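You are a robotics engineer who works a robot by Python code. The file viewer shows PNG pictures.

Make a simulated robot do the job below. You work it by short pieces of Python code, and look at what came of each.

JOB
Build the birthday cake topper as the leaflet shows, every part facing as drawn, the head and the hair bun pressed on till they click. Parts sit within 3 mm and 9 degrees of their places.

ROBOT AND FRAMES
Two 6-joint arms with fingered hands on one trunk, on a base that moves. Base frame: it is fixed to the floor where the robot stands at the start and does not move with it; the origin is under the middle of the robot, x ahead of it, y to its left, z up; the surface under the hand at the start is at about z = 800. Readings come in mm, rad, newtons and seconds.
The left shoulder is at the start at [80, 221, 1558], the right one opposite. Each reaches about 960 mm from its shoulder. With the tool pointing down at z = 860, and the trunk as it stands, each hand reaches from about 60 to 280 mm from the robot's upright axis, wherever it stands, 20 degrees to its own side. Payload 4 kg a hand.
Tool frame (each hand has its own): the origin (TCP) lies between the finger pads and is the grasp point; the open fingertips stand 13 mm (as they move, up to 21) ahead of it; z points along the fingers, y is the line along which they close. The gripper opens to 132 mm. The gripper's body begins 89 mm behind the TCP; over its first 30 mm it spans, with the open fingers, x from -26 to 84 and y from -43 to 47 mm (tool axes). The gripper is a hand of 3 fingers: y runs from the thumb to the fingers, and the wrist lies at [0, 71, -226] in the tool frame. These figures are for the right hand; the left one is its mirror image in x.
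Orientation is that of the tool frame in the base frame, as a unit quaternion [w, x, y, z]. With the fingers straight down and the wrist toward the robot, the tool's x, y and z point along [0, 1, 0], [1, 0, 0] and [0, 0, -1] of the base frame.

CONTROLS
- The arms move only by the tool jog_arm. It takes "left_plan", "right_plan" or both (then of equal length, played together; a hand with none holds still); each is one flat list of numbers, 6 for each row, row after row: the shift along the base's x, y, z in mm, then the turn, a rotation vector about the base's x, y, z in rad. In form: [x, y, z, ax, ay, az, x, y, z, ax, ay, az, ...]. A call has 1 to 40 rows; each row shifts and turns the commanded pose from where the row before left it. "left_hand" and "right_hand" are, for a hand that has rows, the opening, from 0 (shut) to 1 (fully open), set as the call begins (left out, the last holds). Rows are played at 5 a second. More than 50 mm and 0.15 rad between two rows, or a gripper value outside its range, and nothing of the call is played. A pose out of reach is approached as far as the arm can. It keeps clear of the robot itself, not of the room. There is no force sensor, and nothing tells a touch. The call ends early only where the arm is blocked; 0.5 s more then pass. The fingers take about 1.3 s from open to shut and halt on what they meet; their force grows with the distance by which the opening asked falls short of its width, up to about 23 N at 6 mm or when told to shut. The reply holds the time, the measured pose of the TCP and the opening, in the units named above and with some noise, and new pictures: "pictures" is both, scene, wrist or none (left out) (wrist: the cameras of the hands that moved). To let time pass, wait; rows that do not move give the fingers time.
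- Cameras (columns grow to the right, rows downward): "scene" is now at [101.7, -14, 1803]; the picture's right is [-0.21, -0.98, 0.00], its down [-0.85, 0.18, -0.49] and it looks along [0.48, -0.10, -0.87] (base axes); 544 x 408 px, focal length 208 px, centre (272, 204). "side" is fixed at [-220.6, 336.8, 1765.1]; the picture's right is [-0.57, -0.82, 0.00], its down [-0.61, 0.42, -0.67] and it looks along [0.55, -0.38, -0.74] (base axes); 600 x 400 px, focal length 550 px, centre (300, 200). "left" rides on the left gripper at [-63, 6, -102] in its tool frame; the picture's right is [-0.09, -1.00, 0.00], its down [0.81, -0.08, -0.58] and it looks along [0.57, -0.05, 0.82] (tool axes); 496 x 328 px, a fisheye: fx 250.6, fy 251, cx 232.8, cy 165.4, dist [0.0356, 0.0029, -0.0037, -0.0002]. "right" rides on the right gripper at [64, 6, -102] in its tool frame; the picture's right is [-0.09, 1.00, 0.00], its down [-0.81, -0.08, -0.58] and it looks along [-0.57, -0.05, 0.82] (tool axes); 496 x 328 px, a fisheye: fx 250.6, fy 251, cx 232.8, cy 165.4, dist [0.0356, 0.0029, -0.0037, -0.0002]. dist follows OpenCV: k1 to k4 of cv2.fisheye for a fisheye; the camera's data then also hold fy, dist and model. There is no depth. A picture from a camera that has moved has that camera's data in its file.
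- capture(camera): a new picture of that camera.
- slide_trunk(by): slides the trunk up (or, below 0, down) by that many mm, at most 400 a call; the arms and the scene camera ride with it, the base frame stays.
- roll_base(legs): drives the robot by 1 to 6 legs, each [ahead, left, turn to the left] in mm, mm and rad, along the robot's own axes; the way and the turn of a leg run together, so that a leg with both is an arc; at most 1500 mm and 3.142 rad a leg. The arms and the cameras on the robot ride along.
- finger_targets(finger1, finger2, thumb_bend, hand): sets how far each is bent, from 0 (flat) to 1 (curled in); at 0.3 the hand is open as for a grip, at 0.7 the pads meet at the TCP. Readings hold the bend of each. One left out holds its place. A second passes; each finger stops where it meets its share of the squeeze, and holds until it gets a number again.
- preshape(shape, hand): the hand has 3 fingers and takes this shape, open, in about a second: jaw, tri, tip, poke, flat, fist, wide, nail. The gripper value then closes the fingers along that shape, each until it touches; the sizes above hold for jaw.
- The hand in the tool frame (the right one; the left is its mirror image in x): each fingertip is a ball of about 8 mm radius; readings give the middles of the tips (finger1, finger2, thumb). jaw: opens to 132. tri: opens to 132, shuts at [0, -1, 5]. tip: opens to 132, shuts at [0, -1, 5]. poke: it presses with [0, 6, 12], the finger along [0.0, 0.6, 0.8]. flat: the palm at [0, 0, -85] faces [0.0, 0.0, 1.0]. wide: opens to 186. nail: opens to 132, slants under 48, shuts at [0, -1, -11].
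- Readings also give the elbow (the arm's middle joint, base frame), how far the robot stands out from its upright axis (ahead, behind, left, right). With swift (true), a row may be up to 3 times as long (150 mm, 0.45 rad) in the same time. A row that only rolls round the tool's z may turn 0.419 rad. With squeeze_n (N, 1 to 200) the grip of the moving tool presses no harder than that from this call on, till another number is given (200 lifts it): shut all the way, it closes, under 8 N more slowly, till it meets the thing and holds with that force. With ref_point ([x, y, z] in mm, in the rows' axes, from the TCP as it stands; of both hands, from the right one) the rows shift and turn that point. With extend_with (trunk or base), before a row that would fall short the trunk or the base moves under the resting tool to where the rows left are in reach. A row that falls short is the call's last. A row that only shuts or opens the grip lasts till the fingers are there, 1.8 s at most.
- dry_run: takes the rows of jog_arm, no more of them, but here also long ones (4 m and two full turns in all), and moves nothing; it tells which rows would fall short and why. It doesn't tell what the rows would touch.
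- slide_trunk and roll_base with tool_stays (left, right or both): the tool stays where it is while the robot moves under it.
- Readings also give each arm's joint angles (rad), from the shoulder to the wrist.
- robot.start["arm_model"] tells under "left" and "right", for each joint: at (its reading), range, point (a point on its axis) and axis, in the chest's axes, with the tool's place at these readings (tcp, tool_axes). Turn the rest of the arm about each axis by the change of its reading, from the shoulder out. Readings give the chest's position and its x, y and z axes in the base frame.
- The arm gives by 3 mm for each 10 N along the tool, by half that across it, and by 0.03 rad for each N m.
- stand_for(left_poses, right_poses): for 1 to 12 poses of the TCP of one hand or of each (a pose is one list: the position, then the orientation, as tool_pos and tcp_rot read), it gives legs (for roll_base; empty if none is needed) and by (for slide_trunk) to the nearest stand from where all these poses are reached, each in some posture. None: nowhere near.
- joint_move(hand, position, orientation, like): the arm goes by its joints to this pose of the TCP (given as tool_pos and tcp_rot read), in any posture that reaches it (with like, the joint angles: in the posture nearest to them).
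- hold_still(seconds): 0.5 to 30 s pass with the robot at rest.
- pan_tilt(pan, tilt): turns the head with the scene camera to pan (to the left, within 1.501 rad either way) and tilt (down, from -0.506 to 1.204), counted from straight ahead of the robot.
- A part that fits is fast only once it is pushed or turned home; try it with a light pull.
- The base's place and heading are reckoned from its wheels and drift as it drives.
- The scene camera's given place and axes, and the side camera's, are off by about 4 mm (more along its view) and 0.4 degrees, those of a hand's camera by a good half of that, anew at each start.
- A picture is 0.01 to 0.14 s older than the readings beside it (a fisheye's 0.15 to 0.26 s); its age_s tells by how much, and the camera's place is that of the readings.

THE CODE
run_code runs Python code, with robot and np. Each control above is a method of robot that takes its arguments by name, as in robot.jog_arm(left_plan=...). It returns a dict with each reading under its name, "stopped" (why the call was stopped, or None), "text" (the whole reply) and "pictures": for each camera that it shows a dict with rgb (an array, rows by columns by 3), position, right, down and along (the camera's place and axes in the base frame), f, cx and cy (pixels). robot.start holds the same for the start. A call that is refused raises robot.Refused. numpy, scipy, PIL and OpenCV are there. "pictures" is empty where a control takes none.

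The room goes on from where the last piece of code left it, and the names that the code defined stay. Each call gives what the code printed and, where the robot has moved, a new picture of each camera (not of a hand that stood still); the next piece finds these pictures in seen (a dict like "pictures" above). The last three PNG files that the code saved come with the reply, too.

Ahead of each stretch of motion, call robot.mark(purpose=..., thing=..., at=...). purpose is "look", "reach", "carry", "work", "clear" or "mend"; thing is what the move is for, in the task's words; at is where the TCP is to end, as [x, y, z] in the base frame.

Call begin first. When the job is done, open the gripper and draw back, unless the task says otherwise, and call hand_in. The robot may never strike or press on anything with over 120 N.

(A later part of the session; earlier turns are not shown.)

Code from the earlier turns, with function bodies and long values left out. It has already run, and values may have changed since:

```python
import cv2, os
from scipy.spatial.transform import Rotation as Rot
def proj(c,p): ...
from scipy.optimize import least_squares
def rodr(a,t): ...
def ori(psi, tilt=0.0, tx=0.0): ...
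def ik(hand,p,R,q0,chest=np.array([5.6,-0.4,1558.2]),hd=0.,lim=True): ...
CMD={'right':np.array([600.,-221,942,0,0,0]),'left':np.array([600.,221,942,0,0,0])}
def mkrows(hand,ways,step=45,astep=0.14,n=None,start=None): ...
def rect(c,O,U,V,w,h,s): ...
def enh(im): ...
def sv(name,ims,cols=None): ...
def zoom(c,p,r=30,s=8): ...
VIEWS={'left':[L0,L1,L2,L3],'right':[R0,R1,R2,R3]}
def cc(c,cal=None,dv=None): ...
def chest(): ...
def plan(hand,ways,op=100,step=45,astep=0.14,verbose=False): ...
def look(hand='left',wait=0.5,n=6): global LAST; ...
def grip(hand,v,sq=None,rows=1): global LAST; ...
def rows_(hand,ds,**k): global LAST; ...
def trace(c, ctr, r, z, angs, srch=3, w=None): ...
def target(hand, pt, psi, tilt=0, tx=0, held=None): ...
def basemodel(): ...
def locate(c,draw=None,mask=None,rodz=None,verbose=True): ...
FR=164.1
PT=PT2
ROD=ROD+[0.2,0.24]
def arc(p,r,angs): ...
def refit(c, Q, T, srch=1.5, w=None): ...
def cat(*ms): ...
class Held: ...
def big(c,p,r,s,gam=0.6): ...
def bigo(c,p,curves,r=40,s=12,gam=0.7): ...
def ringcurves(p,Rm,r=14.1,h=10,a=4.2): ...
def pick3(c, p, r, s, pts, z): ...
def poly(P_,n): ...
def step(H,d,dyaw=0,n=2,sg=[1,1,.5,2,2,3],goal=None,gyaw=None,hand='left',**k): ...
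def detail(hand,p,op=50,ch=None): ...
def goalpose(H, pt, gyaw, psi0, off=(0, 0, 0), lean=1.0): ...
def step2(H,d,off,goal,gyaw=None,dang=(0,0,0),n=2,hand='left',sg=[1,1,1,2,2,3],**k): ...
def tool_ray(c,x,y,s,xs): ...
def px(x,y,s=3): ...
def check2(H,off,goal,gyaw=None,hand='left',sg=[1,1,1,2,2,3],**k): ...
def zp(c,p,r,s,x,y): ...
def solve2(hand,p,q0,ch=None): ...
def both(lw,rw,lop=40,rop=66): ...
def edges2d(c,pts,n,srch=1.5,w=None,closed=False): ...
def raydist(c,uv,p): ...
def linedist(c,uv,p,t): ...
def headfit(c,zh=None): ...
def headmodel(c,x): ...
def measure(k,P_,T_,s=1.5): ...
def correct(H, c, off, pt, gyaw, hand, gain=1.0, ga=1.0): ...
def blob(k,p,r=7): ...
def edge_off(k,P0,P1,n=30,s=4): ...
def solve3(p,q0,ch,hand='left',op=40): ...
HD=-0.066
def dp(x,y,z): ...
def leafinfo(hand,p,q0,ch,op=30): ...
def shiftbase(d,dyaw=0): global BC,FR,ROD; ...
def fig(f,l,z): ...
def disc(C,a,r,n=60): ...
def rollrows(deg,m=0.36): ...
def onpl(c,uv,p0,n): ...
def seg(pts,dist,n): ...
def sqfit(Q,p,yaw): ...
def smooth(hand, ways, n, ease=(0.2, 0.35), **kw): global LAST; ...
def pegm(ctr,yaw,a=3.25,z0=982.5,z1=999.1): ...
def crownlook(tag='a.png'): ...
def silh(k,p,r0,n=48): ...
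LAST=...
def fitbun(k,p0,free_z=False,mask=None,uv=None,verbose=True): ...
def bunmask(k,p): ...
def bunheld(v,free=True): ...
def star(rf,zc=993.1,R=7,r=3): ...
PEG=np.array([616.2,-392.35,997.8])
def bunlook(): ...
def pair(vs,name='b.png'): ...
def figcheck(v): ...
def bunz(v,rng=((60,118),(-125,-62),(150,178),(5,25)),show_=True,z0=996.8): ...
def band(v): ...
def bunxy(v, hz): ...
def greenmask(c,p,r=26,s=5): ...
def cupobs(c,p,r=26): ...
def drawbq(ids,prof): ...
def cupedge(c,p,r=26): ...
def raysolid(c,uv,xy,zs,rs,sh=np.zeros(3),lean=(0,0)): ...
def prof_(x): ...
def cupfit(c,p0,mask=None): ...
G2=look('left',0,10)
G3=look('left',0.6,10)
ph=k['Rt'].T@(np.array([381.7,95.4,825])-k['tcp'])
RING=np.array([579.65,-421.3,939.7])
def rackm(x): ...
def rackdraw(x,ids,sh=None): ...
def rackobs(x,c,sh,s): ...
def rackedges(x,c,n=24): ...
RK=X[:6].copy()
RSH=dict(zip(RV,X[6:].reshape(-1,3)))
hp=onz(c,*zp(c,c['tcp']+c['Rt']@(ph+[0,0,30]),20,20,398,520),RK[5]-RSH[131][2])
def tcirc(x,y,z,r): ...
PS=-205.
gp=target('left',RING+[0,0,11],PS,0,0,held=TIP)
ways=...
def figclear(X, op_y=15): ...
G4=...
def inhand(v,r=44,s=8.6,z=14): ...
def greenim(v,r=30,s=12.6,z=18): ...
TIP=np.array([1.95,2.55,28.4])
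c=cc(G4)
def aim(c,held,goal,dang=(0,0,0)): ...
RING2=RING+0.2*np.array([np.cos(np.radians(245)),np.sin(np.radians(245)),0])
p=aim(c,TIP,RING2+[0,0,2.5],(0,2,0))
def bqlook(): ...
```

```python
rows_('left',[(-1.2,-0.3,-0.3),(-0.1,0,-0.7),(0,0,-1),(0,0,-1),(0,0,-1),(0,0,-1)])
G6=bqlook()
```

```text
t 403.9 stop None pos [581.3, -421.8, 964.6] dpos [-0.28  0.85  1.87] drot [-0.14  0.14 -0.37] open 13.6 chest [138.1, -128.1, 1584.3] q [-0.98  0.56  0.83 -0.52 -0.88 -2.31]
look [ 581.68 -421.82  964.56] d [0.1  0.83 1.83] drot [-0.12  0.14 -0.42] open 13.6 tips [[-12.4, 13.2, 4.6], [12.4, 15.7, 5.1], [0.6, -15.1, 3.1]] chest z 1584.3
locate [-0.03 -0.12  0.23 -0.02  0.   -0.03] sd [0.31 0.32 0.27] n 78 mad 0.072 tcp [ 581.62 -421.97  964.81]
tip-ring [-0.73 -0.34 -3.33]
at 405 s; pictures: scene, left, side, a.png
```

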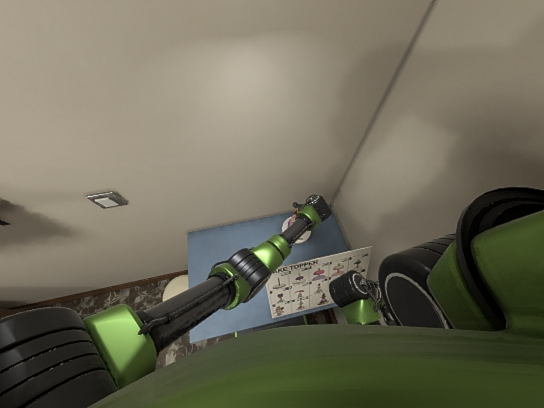

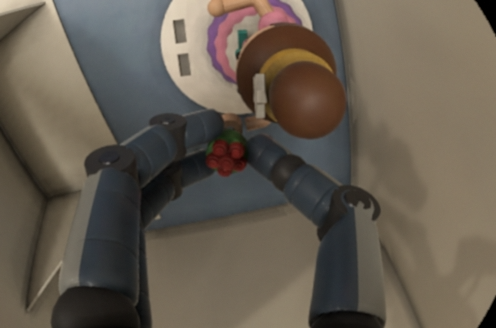

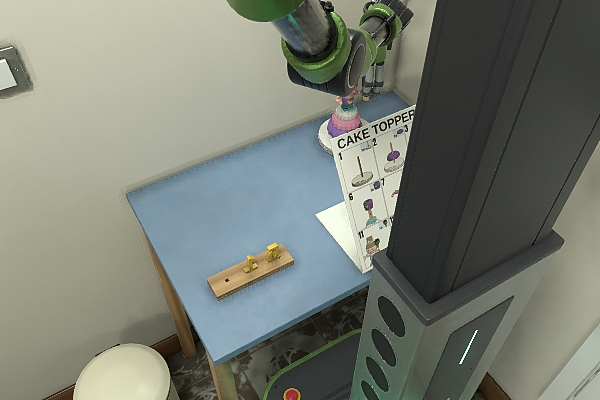

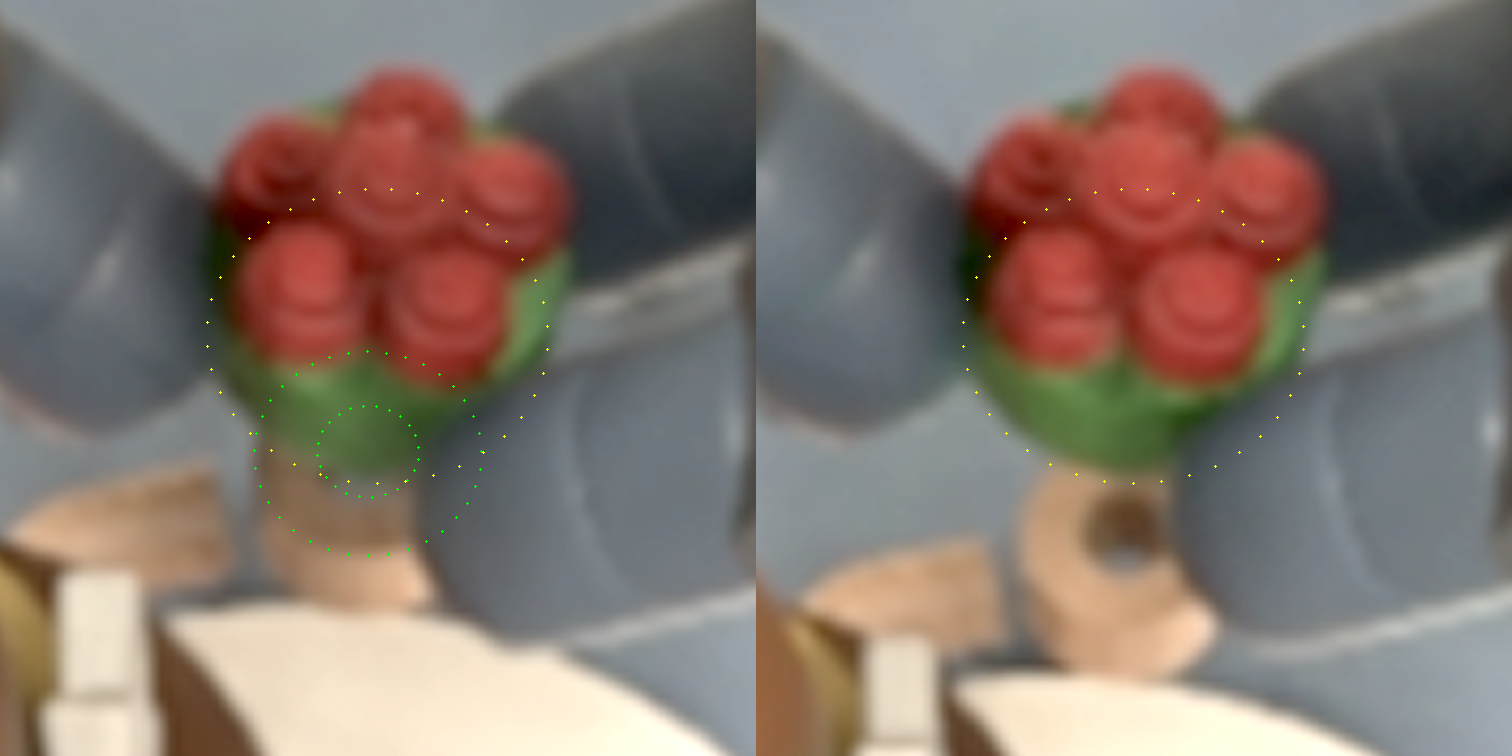

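```python
rows_('left',[(0.45,0.25,-1),(0,0,-1.5),(0,0,-1.5),(0,0,-1.5),(0,0,-1.5),(0,0,-1.2),(0,0,-1)])
G7=bqlook()
```

```text
t 406.4 stop None pos [582.3, -422.2, 956.2] dpos [0.27 0.2  2.67] drot [-0.14  0.14 -0.37] open 13.6 chest [138.1, -128.3, 1584.3] q [-0.97  0.58  0.78 -0.54 -0.84 -2.29]
look [ 582.56 -421.89  955.3 ] d [0.53 0.51 1.76] drot [-0.09  0.14 -0.48] open 13.6 tips [[-12.4, 13.2, 4.6], [12.4, 15.7, 5.1], [0.6, -15.1, 3.1]] chest z 1584.3
locate [ 0.17  0.1   0.42 -0.   -0.01 -0.01] sd [0.31 0.31 0.27] n 74 mad 0.098 tcp [ 582.73 -421.79  955.72]
tip-ring [  0.38  -0.13 -12.43]
at 407 s; pictures: scene, left, side, a.png
```

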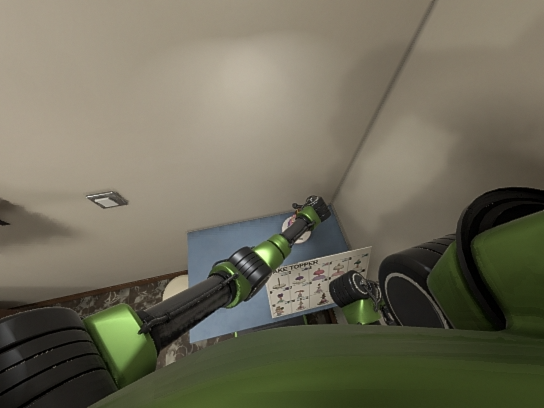

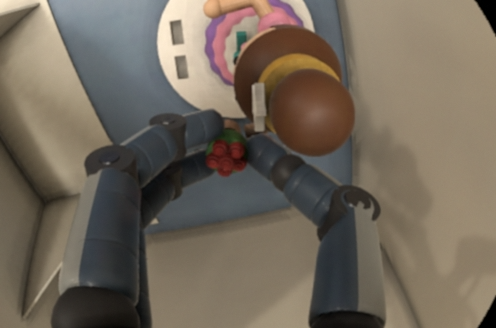

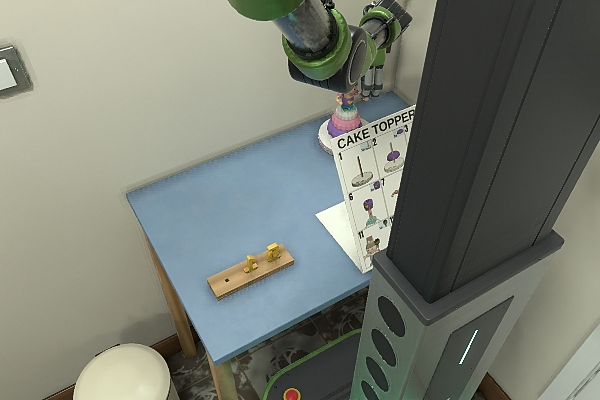

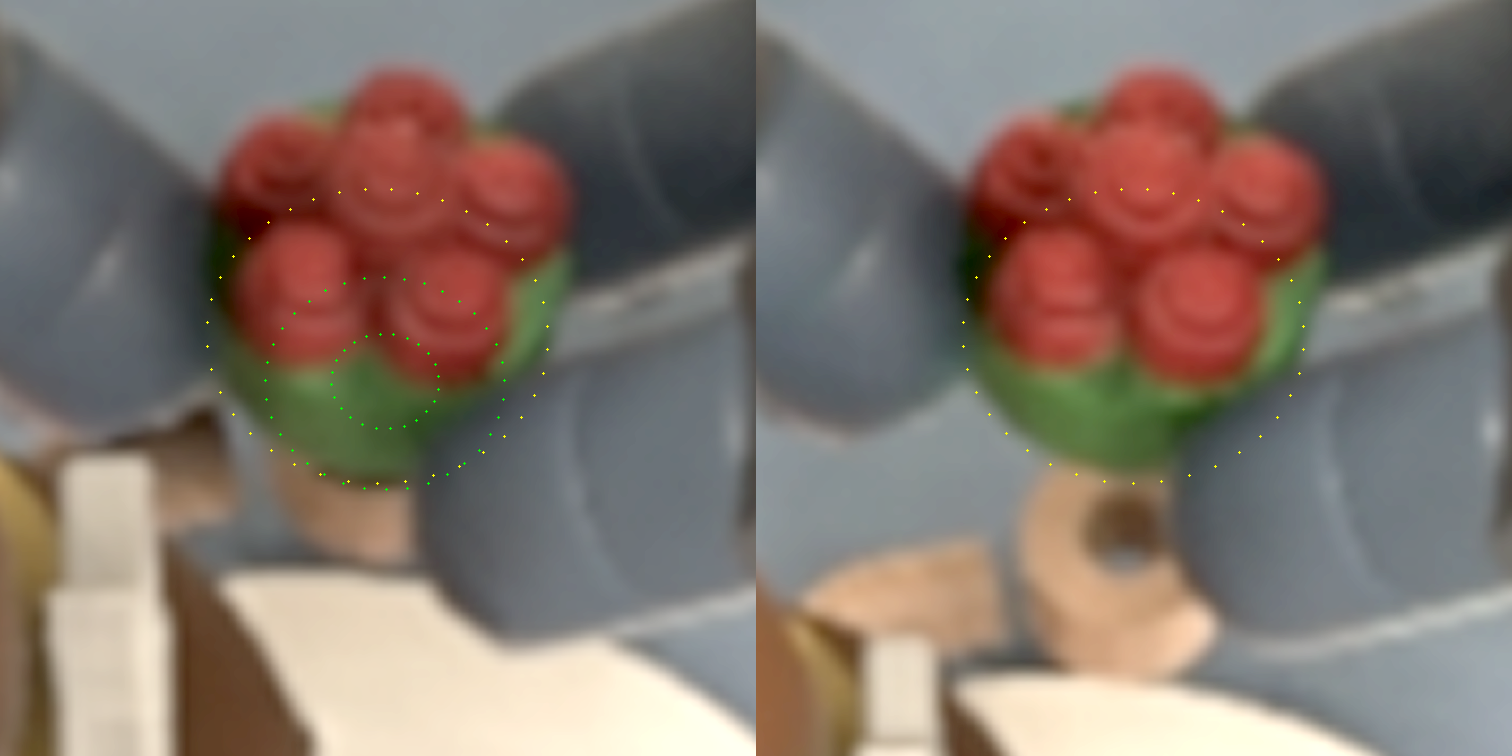

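```python
rows_('left',[(-0.2,0,-0.6),(0,0,-0.5)])
robot.mark(purpose='clear',thing='bouquet',at=[570,-424,995])
grip('left',0.21,rows=1)
G8=bqlook()
```

```text
t 408.1 stop None pos [580.3, -422.9, 955.5] dpos [-1.53 -0.5   3.07] drot [-0.14  0.15 -0.46] open 14.3 chest [138.1, -128.3, 1584.3] q [-0.98  0.58  0.78 -0.55 -0.84 -2.28]
t 409.3 stop None pos [580.3, -422.4, 955.0] dpos [-1.53  0.    2.57] drot [-0.14  0.14 -0.37] open 28.8 chest [138.1, -128.2, 1584.3] q [-0.98  0.58  0.78 -0.55 -0.84 -2.28]
[[-12.0, 20.7, 5.3], [11.3, 21.1, 5.2], [0.1, -23.1, 4.1]] [0.62, 0.62, 0.61]
look [ 581.06 -422.35  954.17] d [-0.77  0.05  1.74] drot [-0.15  0.14 -0.39] open 28.8 tips [[-12.0, 20.7, 5.3], [11.3, 21.1, 5.2], [0.1, -23.1, 4.1]] chest z 1584.3
locate [ 1.15  0.37  0.29 -0.   -0.02 -0.03] sd [0.34 0.31 0.25] n 81 mad 0.105 tcp [ 582.21 -421.97  954.46]
tip-ring [ -0.13  -0.35 -13.69]
at 410 s; pictures: scene, left, side, a.png
```

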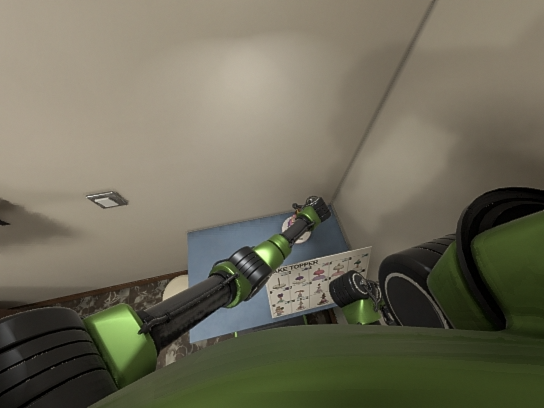

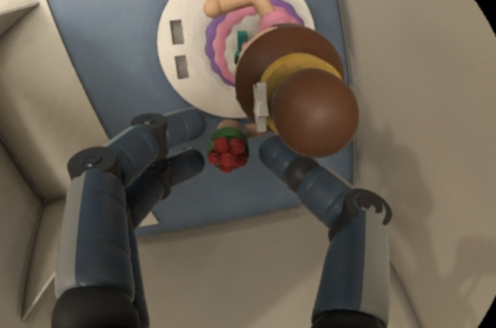

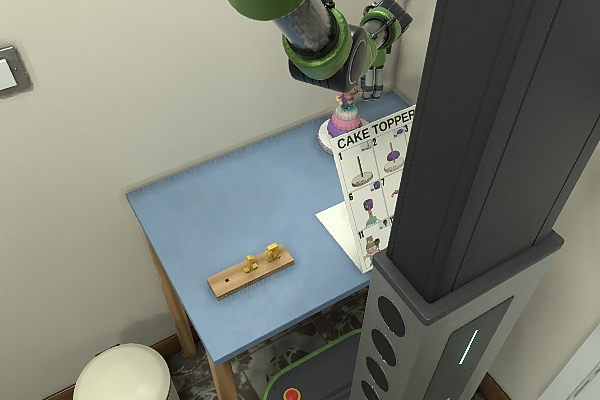

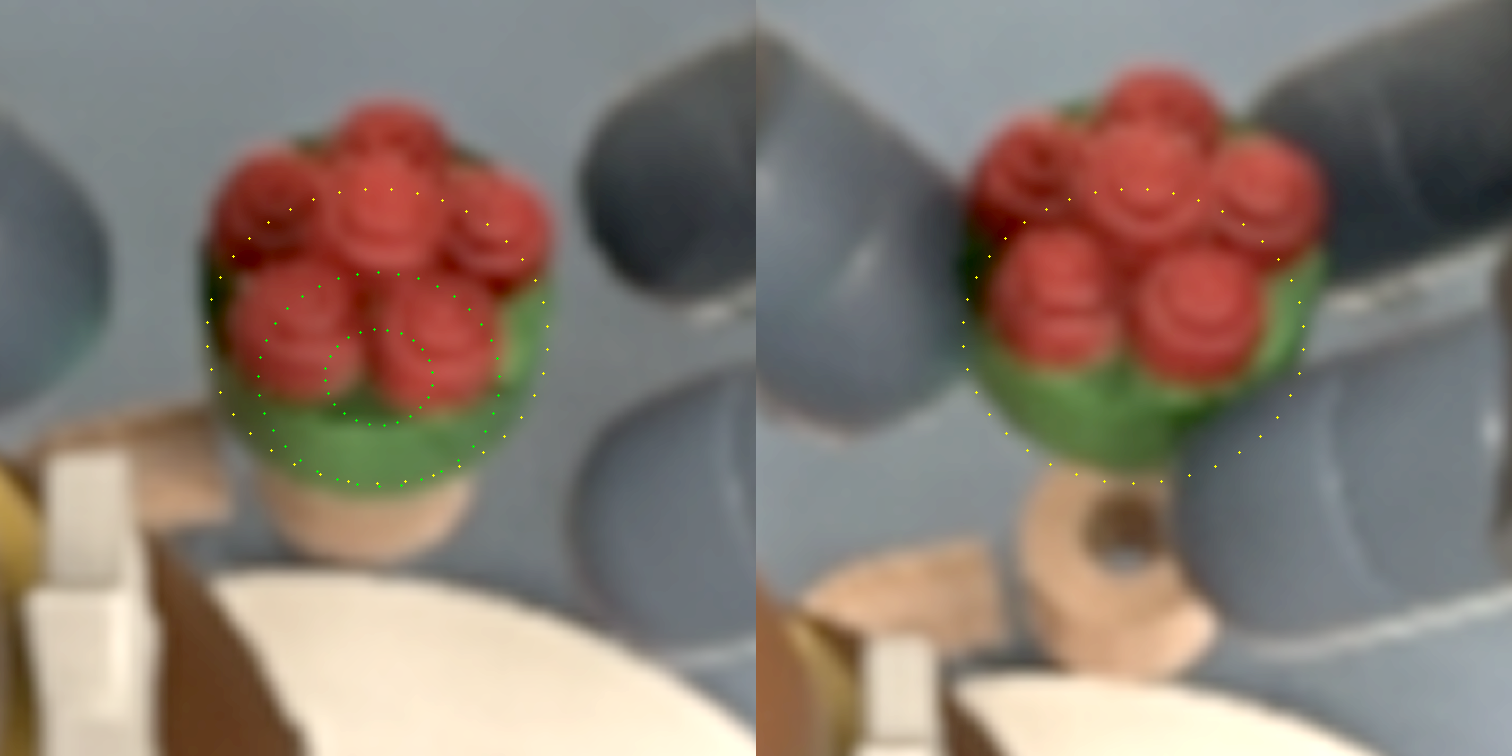

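```python
a_=np.radians(RK[2]);RU=np.array([np.sin(a_),-np.cos(a_),0]);RW=np.array([np.cos(a_),np.sin(a_),0]);RO=np.array([RK[0],RK[1],0])
rk=lambda u,w,z:RO+u*RU+w*RW+[0,0,z]
print('bouquet hole u,w',(hp-RO)@RU,(hp-RO)@RW)
cand=[]
for i,v in enumerate(VIEWS['left']):
    try: c=cc(v)
    except: continue
    for nm,p in(('1',rk(95,26,835)),('5',rk(150,26,835))):
        d=p-c['position'];u=proj(c,p)
        if d@c['along']>0 and 12<u[0]<480 and 8<u[1]<322 and np.linalg.norm(d)<330: cand.append((nm,round(np.linalg.norm(d)),i))
cand.sort();print(cand)
for nm,u0,fn in(('1',95,'a.png'),('5',150,'b.png')):
    ims=[]
    for n_,a,i in [x for x in cand if x[0]==nm][:18]:
        c=cc(VIEWS['left'][i]);r_=int(38*250/a)+4;im=cv2.resize(big(c,rk(u0,26,835),r_,5)[::-1,::-1],(250,250)).copy();cv2.putText(im,'%d'%i,(4,14),0,0.5,(255,0,0),1);ims.append(im)
    sv(fn,ims,6)
```

```text
bouquet hole u,w 35.0788929732634 26.366373639228403
[('1', 141, 73), ('1', 144, 72), ('1', 152, 74), ('1', 154, 129), ('1', 154, 130), ('1', 158, 70), ('1', 159, 71), ('1', 164, 128), ('1', 177, 131), ('1', 179, 75), ('1', 184, 77), ('1', 187, 76), ('1', 191, 78), ('1', 226, 86), ('1', 247, 91), ('1', 266, 2), ('1', 288, 99), ('1', 292, 102), ('5', 197, 129), ('5', 197, 130), ('5', 202, 75), ('5', 205, 128), ('5', 216, 131), ('5', 219, 85), ('5', 220, 77), ('5', 222, 76), ('5', 227, 78), ('5', 228, 86), ('5', 233, 91), ('5', 288, 100), ('5', 288, 101), ('5', 290, 99), ('5', 293, 102), ('5', 295, 2)]
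at 410 s; pictures: a.png, b.png
```

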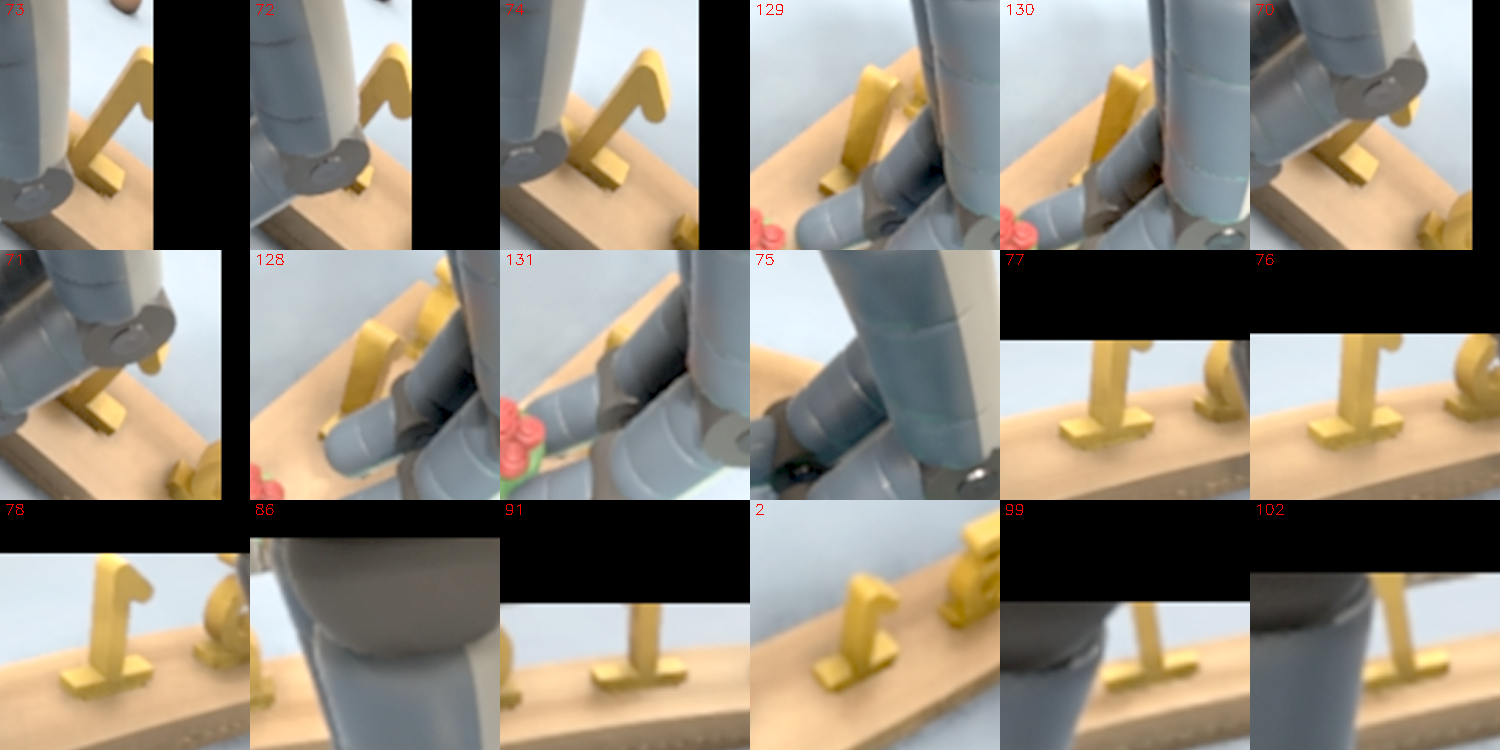

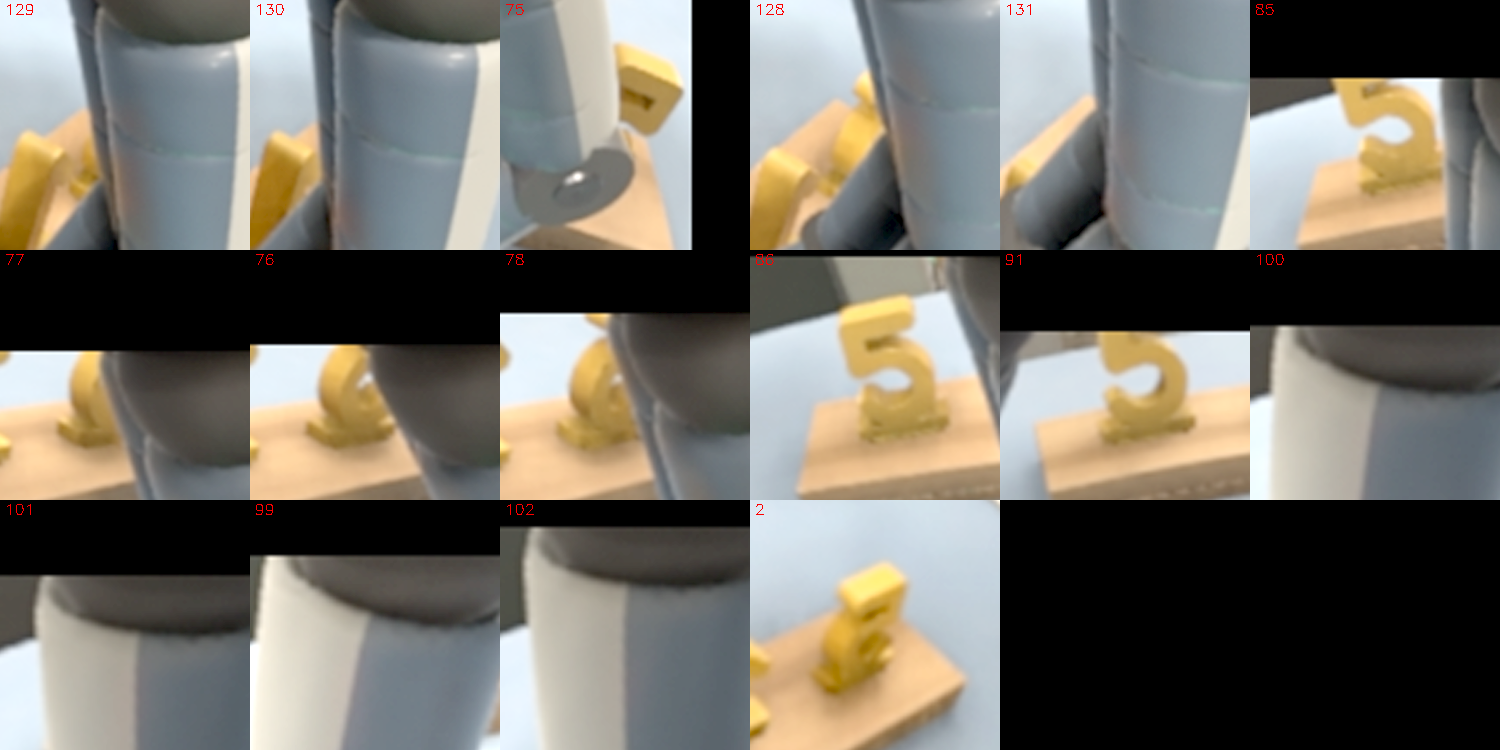

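```python
def face(i,u0,w,s=7,W_=50,z0=806,z1=866):
    c=cc(VIEWS['left'][i]) if isinstance(i,int) else i;sh=RSH.get(i,np.zeros(3)) if isinstance(i,int) else 0
    im=enh(rect(c,rk(u0-W_/2,w,z1)-sh,RU,np.array([0,0,-1.]),W_,z1-z0,s)).copy()
    for z in range(810,866,5):
        for u in range(int(u0-W_/2)//5*5+5,int(u0+W_/2),5): cv2.circle(im,(int((u-u0+W_/2)*s),int((z1-z)*s)),1,(255,0,0) if (u%10==0 and z%10==0) else (0,0,255),-1)
        if z%10==0: cv2.putText(im,'%d'%z,(2,int((z1-z)*s)+4),0,0.4,(255,0,0),1)
    for u in range(int(u0-W_/2)//10*10+10,int(u0+W_/2),10): cv2.putText(im,'%d'%u,(int((u-u0+W_/2)*s)-10,12),0,0.4,(255,0,0),1)
    return im
sv('a.png',[face(78,95,21.4),face(74,95,21.4),face(91,95,31.4),face(102,95,31.4),face(86,150,31.4),face(85,150,31.4),face(91,150,31.4),face(76,150,21.4)],4)
```

```text
at 410 s; pictures: a.png
```

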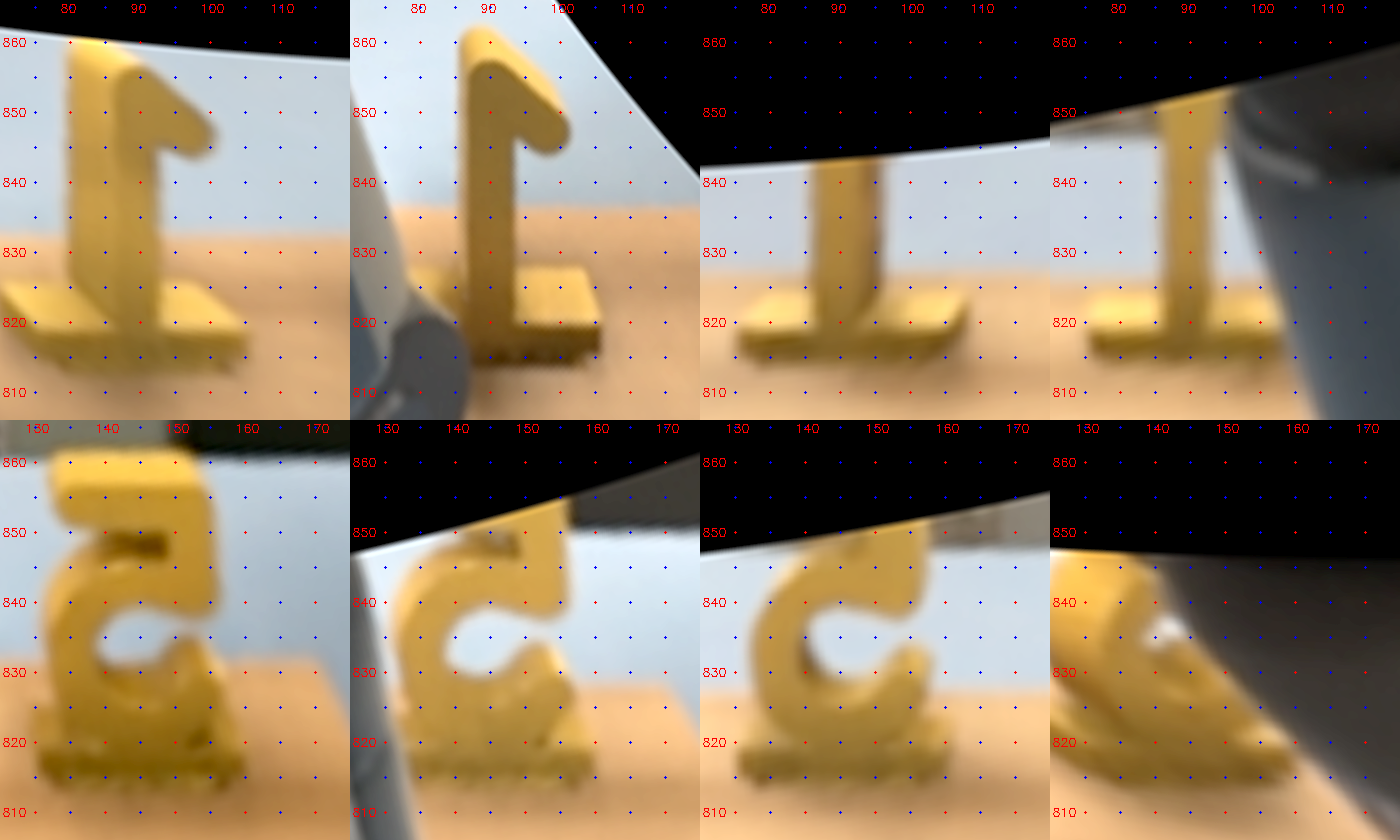

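```python
def toolplane(v,x,s=7,y0=-75,y1=75,z0=-70,z1=25):
    c=cc(v);R=c['Rt'];im=enh(rect(c,c['tcp']+R@[x,y0,z0],R[:,1],R[:,2],y1-y0,z1-z0,s)).copy()
    for z in range(z0,z1,10):
        for y in range(-70,y1,10): cv2.circle(im,(int((y-y0)*s),int((z-z0)*s)),2,(255,0,0),-1)
        cv2.putText(im,'%d'%z,(2,int((z-z0)*s)+4),0,0.4,(255,0,0),1)
    for y in range(-70,y1,10): cv2.putText(im,'%d'%y,(int((y-y0)*s)-10,12),0,0.4,(255,0,0),1)
    return im
sv('a.png',[toolplane(G2,-20,5),toolplane(G2,-12,5),toolplane(G2,0,5),toolplane(G2,12,5)],2)
ch=chest();qr=np.array(LAST['right_joint angles'])
print('right');q=qr
for p in ([250,-300,1100,60],[300,-150,1050,0],[330,-50,950,-50],[383,40,852,-70],[380,-15,858,-75],[450,0,890,-75],[520,-60,890,-50],[520,-60,890,0],[530,-100,890,30],[540,-200,890,60],[545,-280,890,98],[546,-356,880,98],[546,-356,856,98],[537,-388,861,93]):
    q=solve3([*p,0,0],q,ch,'right',op=40)
```

```text
right
[ 250 -300 1100   60    0    0] e 0 m -0.55 5 [387.   8. 116.] [-0.99 -0.64  2.51 -0.14 -2.56 -0.21]
[ 300 -150 1050    0    0    0] e 0 m -0.23 5 [307. 112.  35.] [-0.94 -0.29  2.15  0.68 -2.23  1.19]
[330 -50 950 -50   0   0] e 0 m 0.59 5 [305. 138.  36.] [-1.02 -0.2   1.78  0.68 -1.42  1.78]
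[383  40 852 -70   0   0] e 0 m 0.8 0 [274. 179.  49.] [-1.07  0.09  1.18  0.69 -0.93  1.9 ]
[380 -15 858 -75   0   0] e 0 m 0.86 0 [272. 164.  16.] [-1.   -0.06  1.37  0.67 -0.95  1.95]
[450   0 890 -75   0   0] e 0 m 0.92 5 [203. 176.  45.] [-0.88  0.06  1.33  0.67 -1.09  1.9 ]
[520 -60 890 -50   0   0] e 0 m 0.52 5 [115. 183.  60.] [-0.64  0.2   1.16  0.7  -1.48  1.34]
[520 -60 890   0   0   0] e 0 m 0.16 5 [ 93. 197.  78.] [-0.71  0.38  0.9   0.41 -1.85  0.64]
[ 530 -100  890   30    0    0] e 0 m 0.03 5 [ 92. 196.  77.] [-0.7   0.37  0.92  0.08 -1.98  0.12]
[ 540 -200  890   60    0    0] e 0 m 0.04 5 [104. 182.  58.] [-0.59  0.19  1.17 -0.36 -1.97 -0.56]
[ 545 -280  890   98    0    0] e 0 m 0.4 5 [135. 170.  50.] [-0.47 -0.01  1.41 -0.67 -1.61 -1.26]
[ 546 -356  880   98    0    0] e 0 m 0.55 5 [130. 168.  43.] [-0.26 -0.06  1.44 -0.7  -1.46 -1.4 ]
[ 546 -356  856   98    0    0] e 0 m 0.6 5 [130. 169.  31.] [-0.26 -0.04  1.34 -0.71 -1.4  -1.35]
[ 537 -388  861   93    0    0] e 0 m 0.59 5 [135. 149.  32.] [-0.17 -0.06  1.38 -0.71 -1.41 -1.37]
at 410 s; pictures: a.png
```

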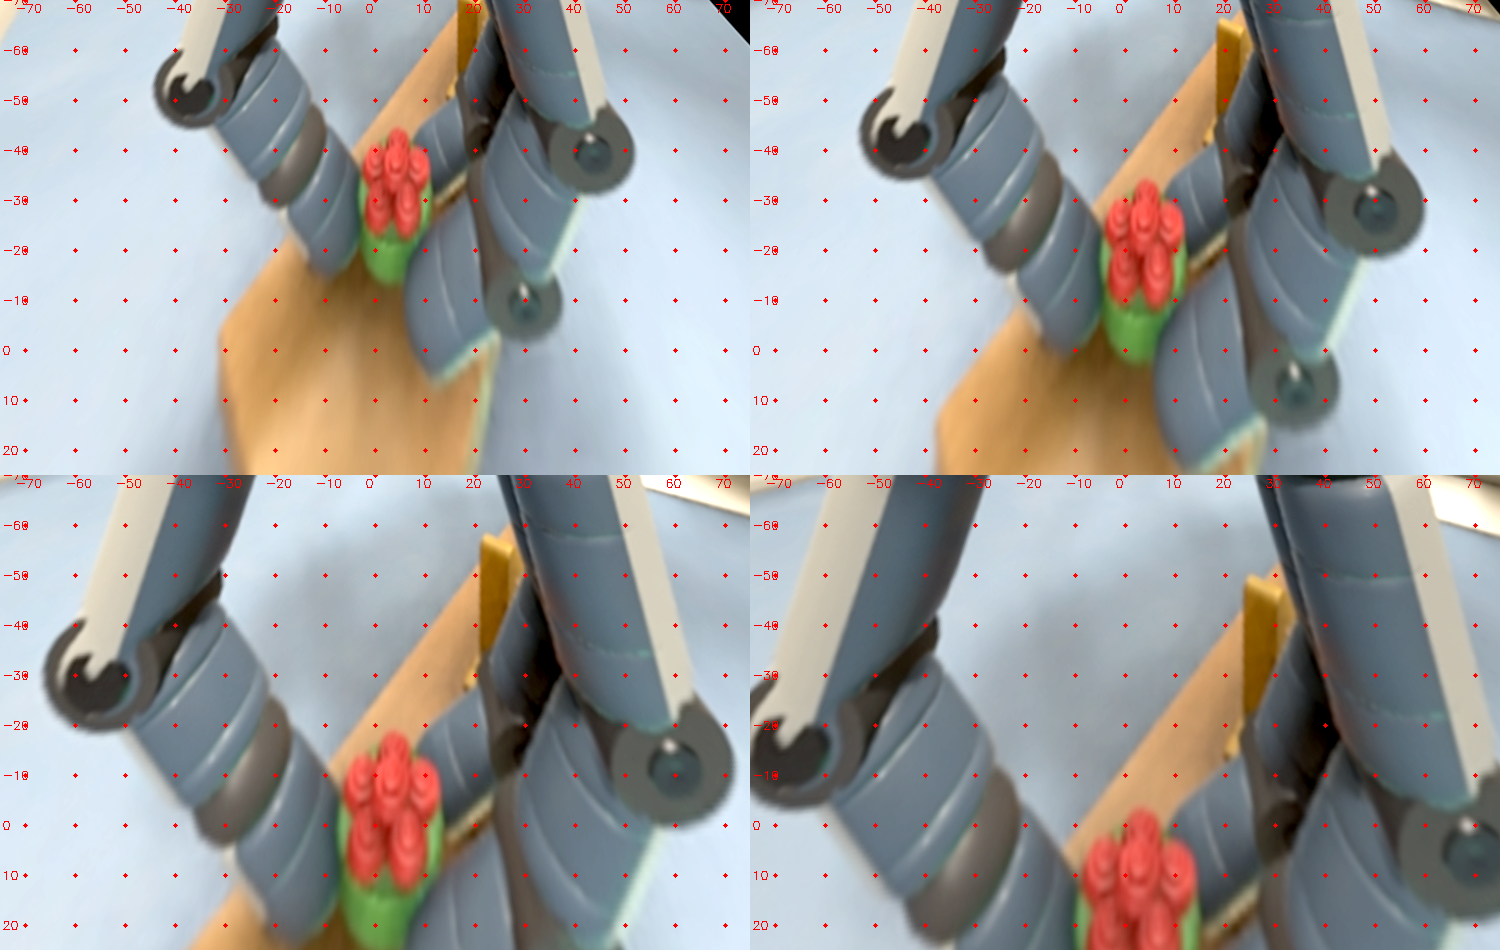

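```python
def toang(R,psi0):
    return least_squares(lambda a:Rot.from_matrix(ori(*a)@R.T).as_rotvec(),[psi0,0,0]).x
def pinchpose(mid,axdeg,Wd,lean,side=-1,psi0=None):
    # mid: point midway between the two contacts; the pinch axis (thumb->finger) is level with heading axdeg
    D=Wd+14.2;al=np.degrees(np.arcsin(12.1/D));ps=axdeg-side*al;e=np.array([np.cos(np.radians(axdeg)),np.sin(np.radians(axdeg)),0])
    R=rodr(e,-np.radians(lean))@ori(ps);return np.r_[np.array(mid)-R@[side*6.05,-0.3,4.2],toang(R,ps)]
fd=np.array([np.cos(np.radians(FR)),np.sin(np.radians(FR)),0]);ldv=np.array([np.cos(np.radians(FR+90)),np.sin(np.radians(FR+90)),0])
fg=lambda f,l,z:np.r_[ROD,0]+f*fd+l*ldv+[0,0,z]
print(fg(72,-17,819),PT['slot1'],fg(72,17,819),PT['slot2'])
FS=np.array([[*fg(0,0,961.5),22.5],[*fg(0,0,985),15],[*fg(14,0,992),8],[*fg(0,0,997),12.5],[*fg(27,37.4,952),12.5],[*fg(27,37.4,935),9],[*fg(27,-37,935),8],[*fg(10,-36,935),8],[*fg(10,36,935),8],[*fg(0,0,915),22],[*fg(0,0,875),30],[*fg(0,0,850),39],[*fg(0,0,828),47]])
def handsph(b=17):
    P=[]
    for x in (12,-12): P+= [(x,b,4.5,8),(x,b+8,-2.5,8.5),(x,b+16.5,-9.5,10),(x,b+23,-24,10),(x,b+29,-39.5,12),(x,b+20,-65,12),(x,36,-90,14)]
    P+=[(0,-b,3.5,8),(0,-b-10,-11,9),(0,-b-20,-25,10),(0,-b-30,-41,13),(0,-b-22,-65,13),(0,-30,-90,15),(0,0,-117,36),(-35,3,-112,22),(-68,6,-110,26)]
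    return np.array(P,float)
def figgap(p,b=17):
    H_=handsph(b);P=np.array(p[:3])+H_[:,:3]@ori(*p[3:]).T;D=np.linalg.norm(P[:,None]-FS[None,:,:3],axis=2)-H_[:,3:]-FS[None,:,3];i,j=np.unravel_index(D.argmin(),D.shape);return round(D.min(),1),int(i),int(j)
q0=np.array(VIEWS['left'][103]['read']['left_joint angles']);ch=chest()
for nm,l,z,Wd in(('1',-17-3.4,851.1,14.7),('5',17+1.3,856.1,22)):
    for side in(-1,1):
        for lean in (10,15,20,25):
            p=pinchpose(fg(72,l,z),FR-90,Wd,lean,side);print(nm,side,lean,'fig',figgap(p,Wd/2+10),figgap(p+[0,0,18,0,0,0]),end=' ');solve3(p,q0,ch,op=30)
```

```text
[ 551.41 -356.66  819.  ] [ 551.35 -356.79  818.91] [ 542.1  -389.35  819.  ] [ 542.1  -389.38  819.29]
1 -1 10 fig (np.float64(8.5), 22, 6) (np.float64(22.9), 22, 0) [ 546. -354.  854.   99.    9.    4.] e 0 m 0.51 3 [106. 187.  38.] [-0.86  0.31  0.86  0.52 -0.47  2.22]
1 -1 15 fig (np.float64(14.7), 22, 6) (np.float64(26.6), 14, 11) [ 545. -354.  854.  100.   14.    6.] e 0 m 0.55 3 [117. 188.  20.] [-0.89  0.27  0.9   0.47 -0.38  2.23]
1 -1 20 fig (np.float64(19.8), 14, 12) (np.float64(26.7), 14, 11) [ 545. -354.  853.  100.   18.    9.] e 0 m 0.56 3 [127. 188.   1.] [-0.92  0.24  0.91  0.41 -0.29  2.25]
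1 -1 25 fig (np.float64(19.9), 14, 12) (np.float64(26.9), 14, 11) [ 545. -354.  853.  101.   23.   11.] e 0 m 0.56 3 [138. 189. -16.] [-0.95  0.21  0.91  0.31 -0.18  2.31]
1 1 10 fig (np.float64(-21.0), 22, 0) (np.float64(-23.6), 22, 2) [ 556. -357.  856.   49.    9.   -4.] e 0 m 0.15 3 [102. 195.  97.] [-0.78  0.55  0.5   0.76 -0.96  1.23]
1 1 15 fig (np.float64(-9.9), 22, 2) (np.float64(-12.6), 22, 2) [ 556. -357.  857.   49.   14.   -6.] e 0 m 0.32 3 [113. 196.  76.] [-0.8   0.45  0.67  0.71 -0.93  1.27]
1 1 20 fig (np.float64(-0.8), 22, 2) (np.float64(-1.2), 22, 2) [ 555. -357.  857.   48.   18.   -9.] e 0 m 0.42 3 [119. 197.  60.] [-0.83  0.38  0.77  0.67 -0.87  1.28]
1 1 25 fig (np.float64(9.9), 22, 2) (np.float64(10.4), 22, 2) [ 555. -356.  857.   47.   23.  -11.] e 0 m 0.49 3 [125. 198.  45.] [-0.85  0.33  0.84  0.63 -0.8   1.28]
5 -1 10 fig (np.float64(-7.5), 22, 0) (np.float64(-9.7), 22, 2) [ 535. -391.  859.   94.    9.    3.] e 0 m 0.38 3 [113. 148.  43.] [-0.92  0.4   0.73  0.57 -0.46  2.13]
5 -1 15 fig (np.float64(2.0), 22, 2) (np.float64(0.9), 22, 2) [ 535. -390.  859.   94.   14.    5.] e 0 m 0.43 3 [124. 149.  24.] [-0.94  0.36  0.78  0.51 -0.38  2.16]
5 -1 20 fig (np.float64(11.9), 22, 2) (np.float64(11.8), 22, 2) [ 535. -390.  858.   95.   19.    7.] e 0 m 0.45 3 [134. 150.   6.] [-0.97  0.32  0.8   0.43 -0.3   2.19]
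5 -1 25 fig (np.float64(22.5), 22, 2) (np.float64(22.7), 22, 2) [ 535. -390.  857.   95.   23.    9.] e 0 m 0.46 3 [145. 151. -12.] [-1.    0.3   0.81  0.32 -0.2   2.26]
5 1 10 fig (np.float64(-8.8), 22, 4) (np.float64(3.9), 22, 1) [ 546. -394.  861.   54.    9.   -3.] e 1 m -0.14 3 [108. 155. 103.] [-0.84  0.71  0.21  0.87 -0.78  1.2 ]
5 1 15 fig (np.float64(-5.1), 22, 4) (np.float64(8.7), 22, 2) [ 546. -394.  862.   54.   14.   -5.] e 0 m 0.19 3 [118. 156.  80.] [-0.87  0.53  0.54  0.75 -0.8   1.34]
5 1 20 fig (np.float64(1.1), 22, 4) (np.float64(13.1), 7, 11) [ 545. -393.  862.   53.   19.   -7.] e 0 m 0.31 3 [129. 156.  60.] [-0.89  0.46  0.66  0.69 -0.75  1.37]
5 1 25 fig (np.float64(5.7), 7, 11) (np.float64(14.5), 7, 10) [ 545. -393.  862.   53.   23.   -9.] e 0 m 0.39 3 [136. 157.  41.] [-0.92  0.4   0.74  0.64 -0.68  1.38]
at 410 s; pictures: none, as the robot has not moved
```

```python
AX=RK[2]-90
g1=pinchpose(rk(93.65,26.3,847.5),AX,14.7,12,-1);g5=pinchpose(rk(144,26.3,852.8),AX,22,17,-1);print(g1,g5)
OFL=np.array([-1.2,-0.3,2.0,-0.3,0,0]);t1=g1-OFL
ways=[[581,-422.6,980,-204.7,2,0],[560,-420,998,-203,2,0],[540,-370,1000,-199,2,0],[522,-240,985,-178,3,0],[480,-80,935,-130,6,0],[410,15,895,-82,10,4],t1+[0,0,28,0,0,0],t1]
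print([figgap(x,22)[0] for x in mkrows('left',ways,step=12)[1][:16]])
plan('left',ways,op=30,verbose=True)
q=np.array(VIEWS['left'][103]['read']['left_joint angles']);q=ik('left',g1[:3],ori(*g1[3:]),np.array(G3['read']['left_joint angles']),ch,HD)[0]
for p in ([385,38,872,-68],[450,10,872,-60],[520,-30,868,-40],[550,-60,868,-20],[560,-90,868,0],[565,-120,868,20],[565,-160,870,45],[555,-230,880,80],[548,-300,885,99]):
    q=solve3([*p,g1[4],g1[5]],q,ch,op=30)
```

```text
[384.77  39.15 850.44 -68.59  10.88   5.09] [381.78 -11.63 855.12 -73.48  16.     5.83]
[np.float64(0.4), np.float64(4.3), np.float64(10.5), np.float64(16.7), np.float64(20.9), np.float64(22.7), np.float64(23.6), np.float64(21.5), np.float64(18.5), np.float64(20.6), np.float64(25.5), np.float64(31.6), np.float64(39.7), np.float64(49.2), np.float64(59.0), np.float64(69.5)]
[ 582. -422.  952. -205.    2.    0.] [-0.97  0.59  0.73 -0.56 -0.82 -2.27] 0.2 [ 61. 147. 124.]
[ 571. -422.  992. -204.    2.    0.] [-0.99  0.53  0.97 -0.5  -0.98 -2.34] 0.0 [ 71. 147. 115.]
[ 547. -398. 1000. -201.    2.    0.] [-1.01  0.42  1.17 -0.51 -1.1  -2.32] 0.1 [ 95. 170.  88.]
[ 537. -353. 1000. -197.    2.    0.] [-1.    0.29  1.35 -0.52 -1.17 -2.3 ] 0.0 [107. 214.  74.]
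[ 531. -308.  996. -191.    2.    0.] [-0.97  0.2   1.47 -0.56 -1.24 -2.24] 0.0 [115. 252.  67.]
[ 526. -266.  989. -183.    3.    0.] [-0.94  0.11  1.56 -0.6  -1.31 -2.16] 0.0 [121. 283.  62.]
[ 520. -231.  983. -176.    3.    0.] [-0.92  0.05  1.61 -0.63 -1.37 -2.07] 0.0 [129. 307.  56.]
[ 514. -200.  976. -169.    4.    0.] [-0.9   0.    1.65 -0.66 -1.42 -1.98] 0.0 [138. 327.  53.]
[ 508. -172.  969. -161.    4.    0.] [-0.87 -0.04  1.67 -0.68 -1.48 -1.89] 0.0 [148. 345.  52.]
[ 502. -147.  960. -154.    4.    0.] [-0.84 -0.07  1.68 -0.69 -1.53 -1.8 ] 0.0 [159. 361.  52.]
[ 496. -123.  951. -146.    5.    0.] [-0.81 -0.1   1.68 -0.7  -1.59 -1.71] 0.0 [171. 376.  53.]
[ 488. -101.  943. -138.    5.    0.] [-0.78 -0.12  1.68 -0.7  -1.64 -1.62] 0.0 [185. 390.  58.]
[ 481.  -82.  936. -131.    6.    0.] [-0.75 -0.14  1.68 -0.69 -1.7  -1.54] 0.0 [199. 404.  63.]
[ 472.  -64.  929. -123.    7.    0.] [-0.72 -0.16  1.67 -0.67 -1.75 -1.45] 0.0 [210. 417.  60.]
[ 462.  -48.  923. -116.    7.    1.] [-0.69 -0.17  1.67 -0.65 -1.8  -1.37] 0.0 [219. 429.  58.]
[ 452.  -33.  918. -108.    8.    1.] [-0.66 -0.19  1.66 -0.63 -1.86 -1.28] 0.0 [224. 441.  57.]
[ 440.  -19.  912. -101.    8.    2.] [-0.63 -0.2   1.65 -0.6  -1.91 -1.19] 0.0 [223. 452.  58.]
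[428.  -6. 906. -93.   9.   3.] [-0.59 -0.22  1.64 -0.56 -1.95 -1.11] 0.0 [223. 466.  62.]
[416.   8. 899. -86.  10.   4.] [-0.54 -0.23  1.63 -0.52 -1.99 -1.03] 0.0 [223. 481.  68.]
[403.  23. 891. -78.  10.   4.] [-0.48 -0.25  1.62 -0.48 -2.01 -0.94] 0.0 [224. 501.  79.]
[388.  38. 882. -69.  11.   5.] [-0.41 -0.27  1.61 -0.43 -2.02 -0.86] 0.0 [227. 523.  94.]
[386.  39. 848. -68.  11.   5.] [-0.4  -0.24  1.47 -0.4  -1.94 -0.81] 0.0 [228. 526.  91.]
21 rows; clear [ 61. 147.  52.] err 0.2 q [-0.4  -0.24  1.47 -0.4  -1.94 -0.81] | left hand would fall short: row 20 (row 20: joint 5 at its end (1 is at the shoulder); short by 14.0 mm and 0.105 rad; another posture of the arm reaches the last pose; with extend_with the robot looks for a place from which the rows are in reach)
[385.  38. 872. -68.  11.   5.] e 0 m 0.0 5 [228. 525.  92.] [-0.41 -0.27  1.57 -0.41 -2.   -0.83]
[450.  10. 872. -60.  11.   5.] e 0 m -0.04 5 [154. 512. 118.] [-0.35 -0.08  1.39 -0.35 -2.05 -0.75]
[520. -30. 868. -40.  11.   5.] e 0 m -0.05 5 [ 68. 508. 130.] [-0.29  0.16  1.1  -0.13 -2.06 -0.44]
[550. -60. 868. -20.  11.   5.] e 0 m -0.02 5 [ 35. 484. 152.] [-0.25  0.26  0.96  0.13 -2.03 -0.1 ]
[560. -90. 868.   0.  11.   5.] e 0 m 0.06 5 [ 34. 458. 163.] [-0.25  0.26  0.96  0.38 -1.94  0.24]
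[ 565. -120.  868.   20.   11.    5.] e 0 m 0.21 5 [ 49. 437. 154.] [-0.26  0.22  1.03  0.6  -1.8   0.56]
[ 565. -160.  870.   45.   11.    5.] e 0 m 0.49 5 [ 84. 403. 135.] [-0.33  0.13  1.15  0.79 -1.52  0.96]
[ 555. -230.  880.   80.   11.    5.] e 0 m 0.95 3 [103. 313.  74.] [-0.57  0.03  1.3   0.79 -0.95  1.6 ]
[ 548. -300.  885.   99.   11.    5.] e 0 m 0.78 6 [111. 241.  38.] [-0.79  0.11  1.22  0.47 -0.62  2.22]
at 410 s; pictures: scene, side
```

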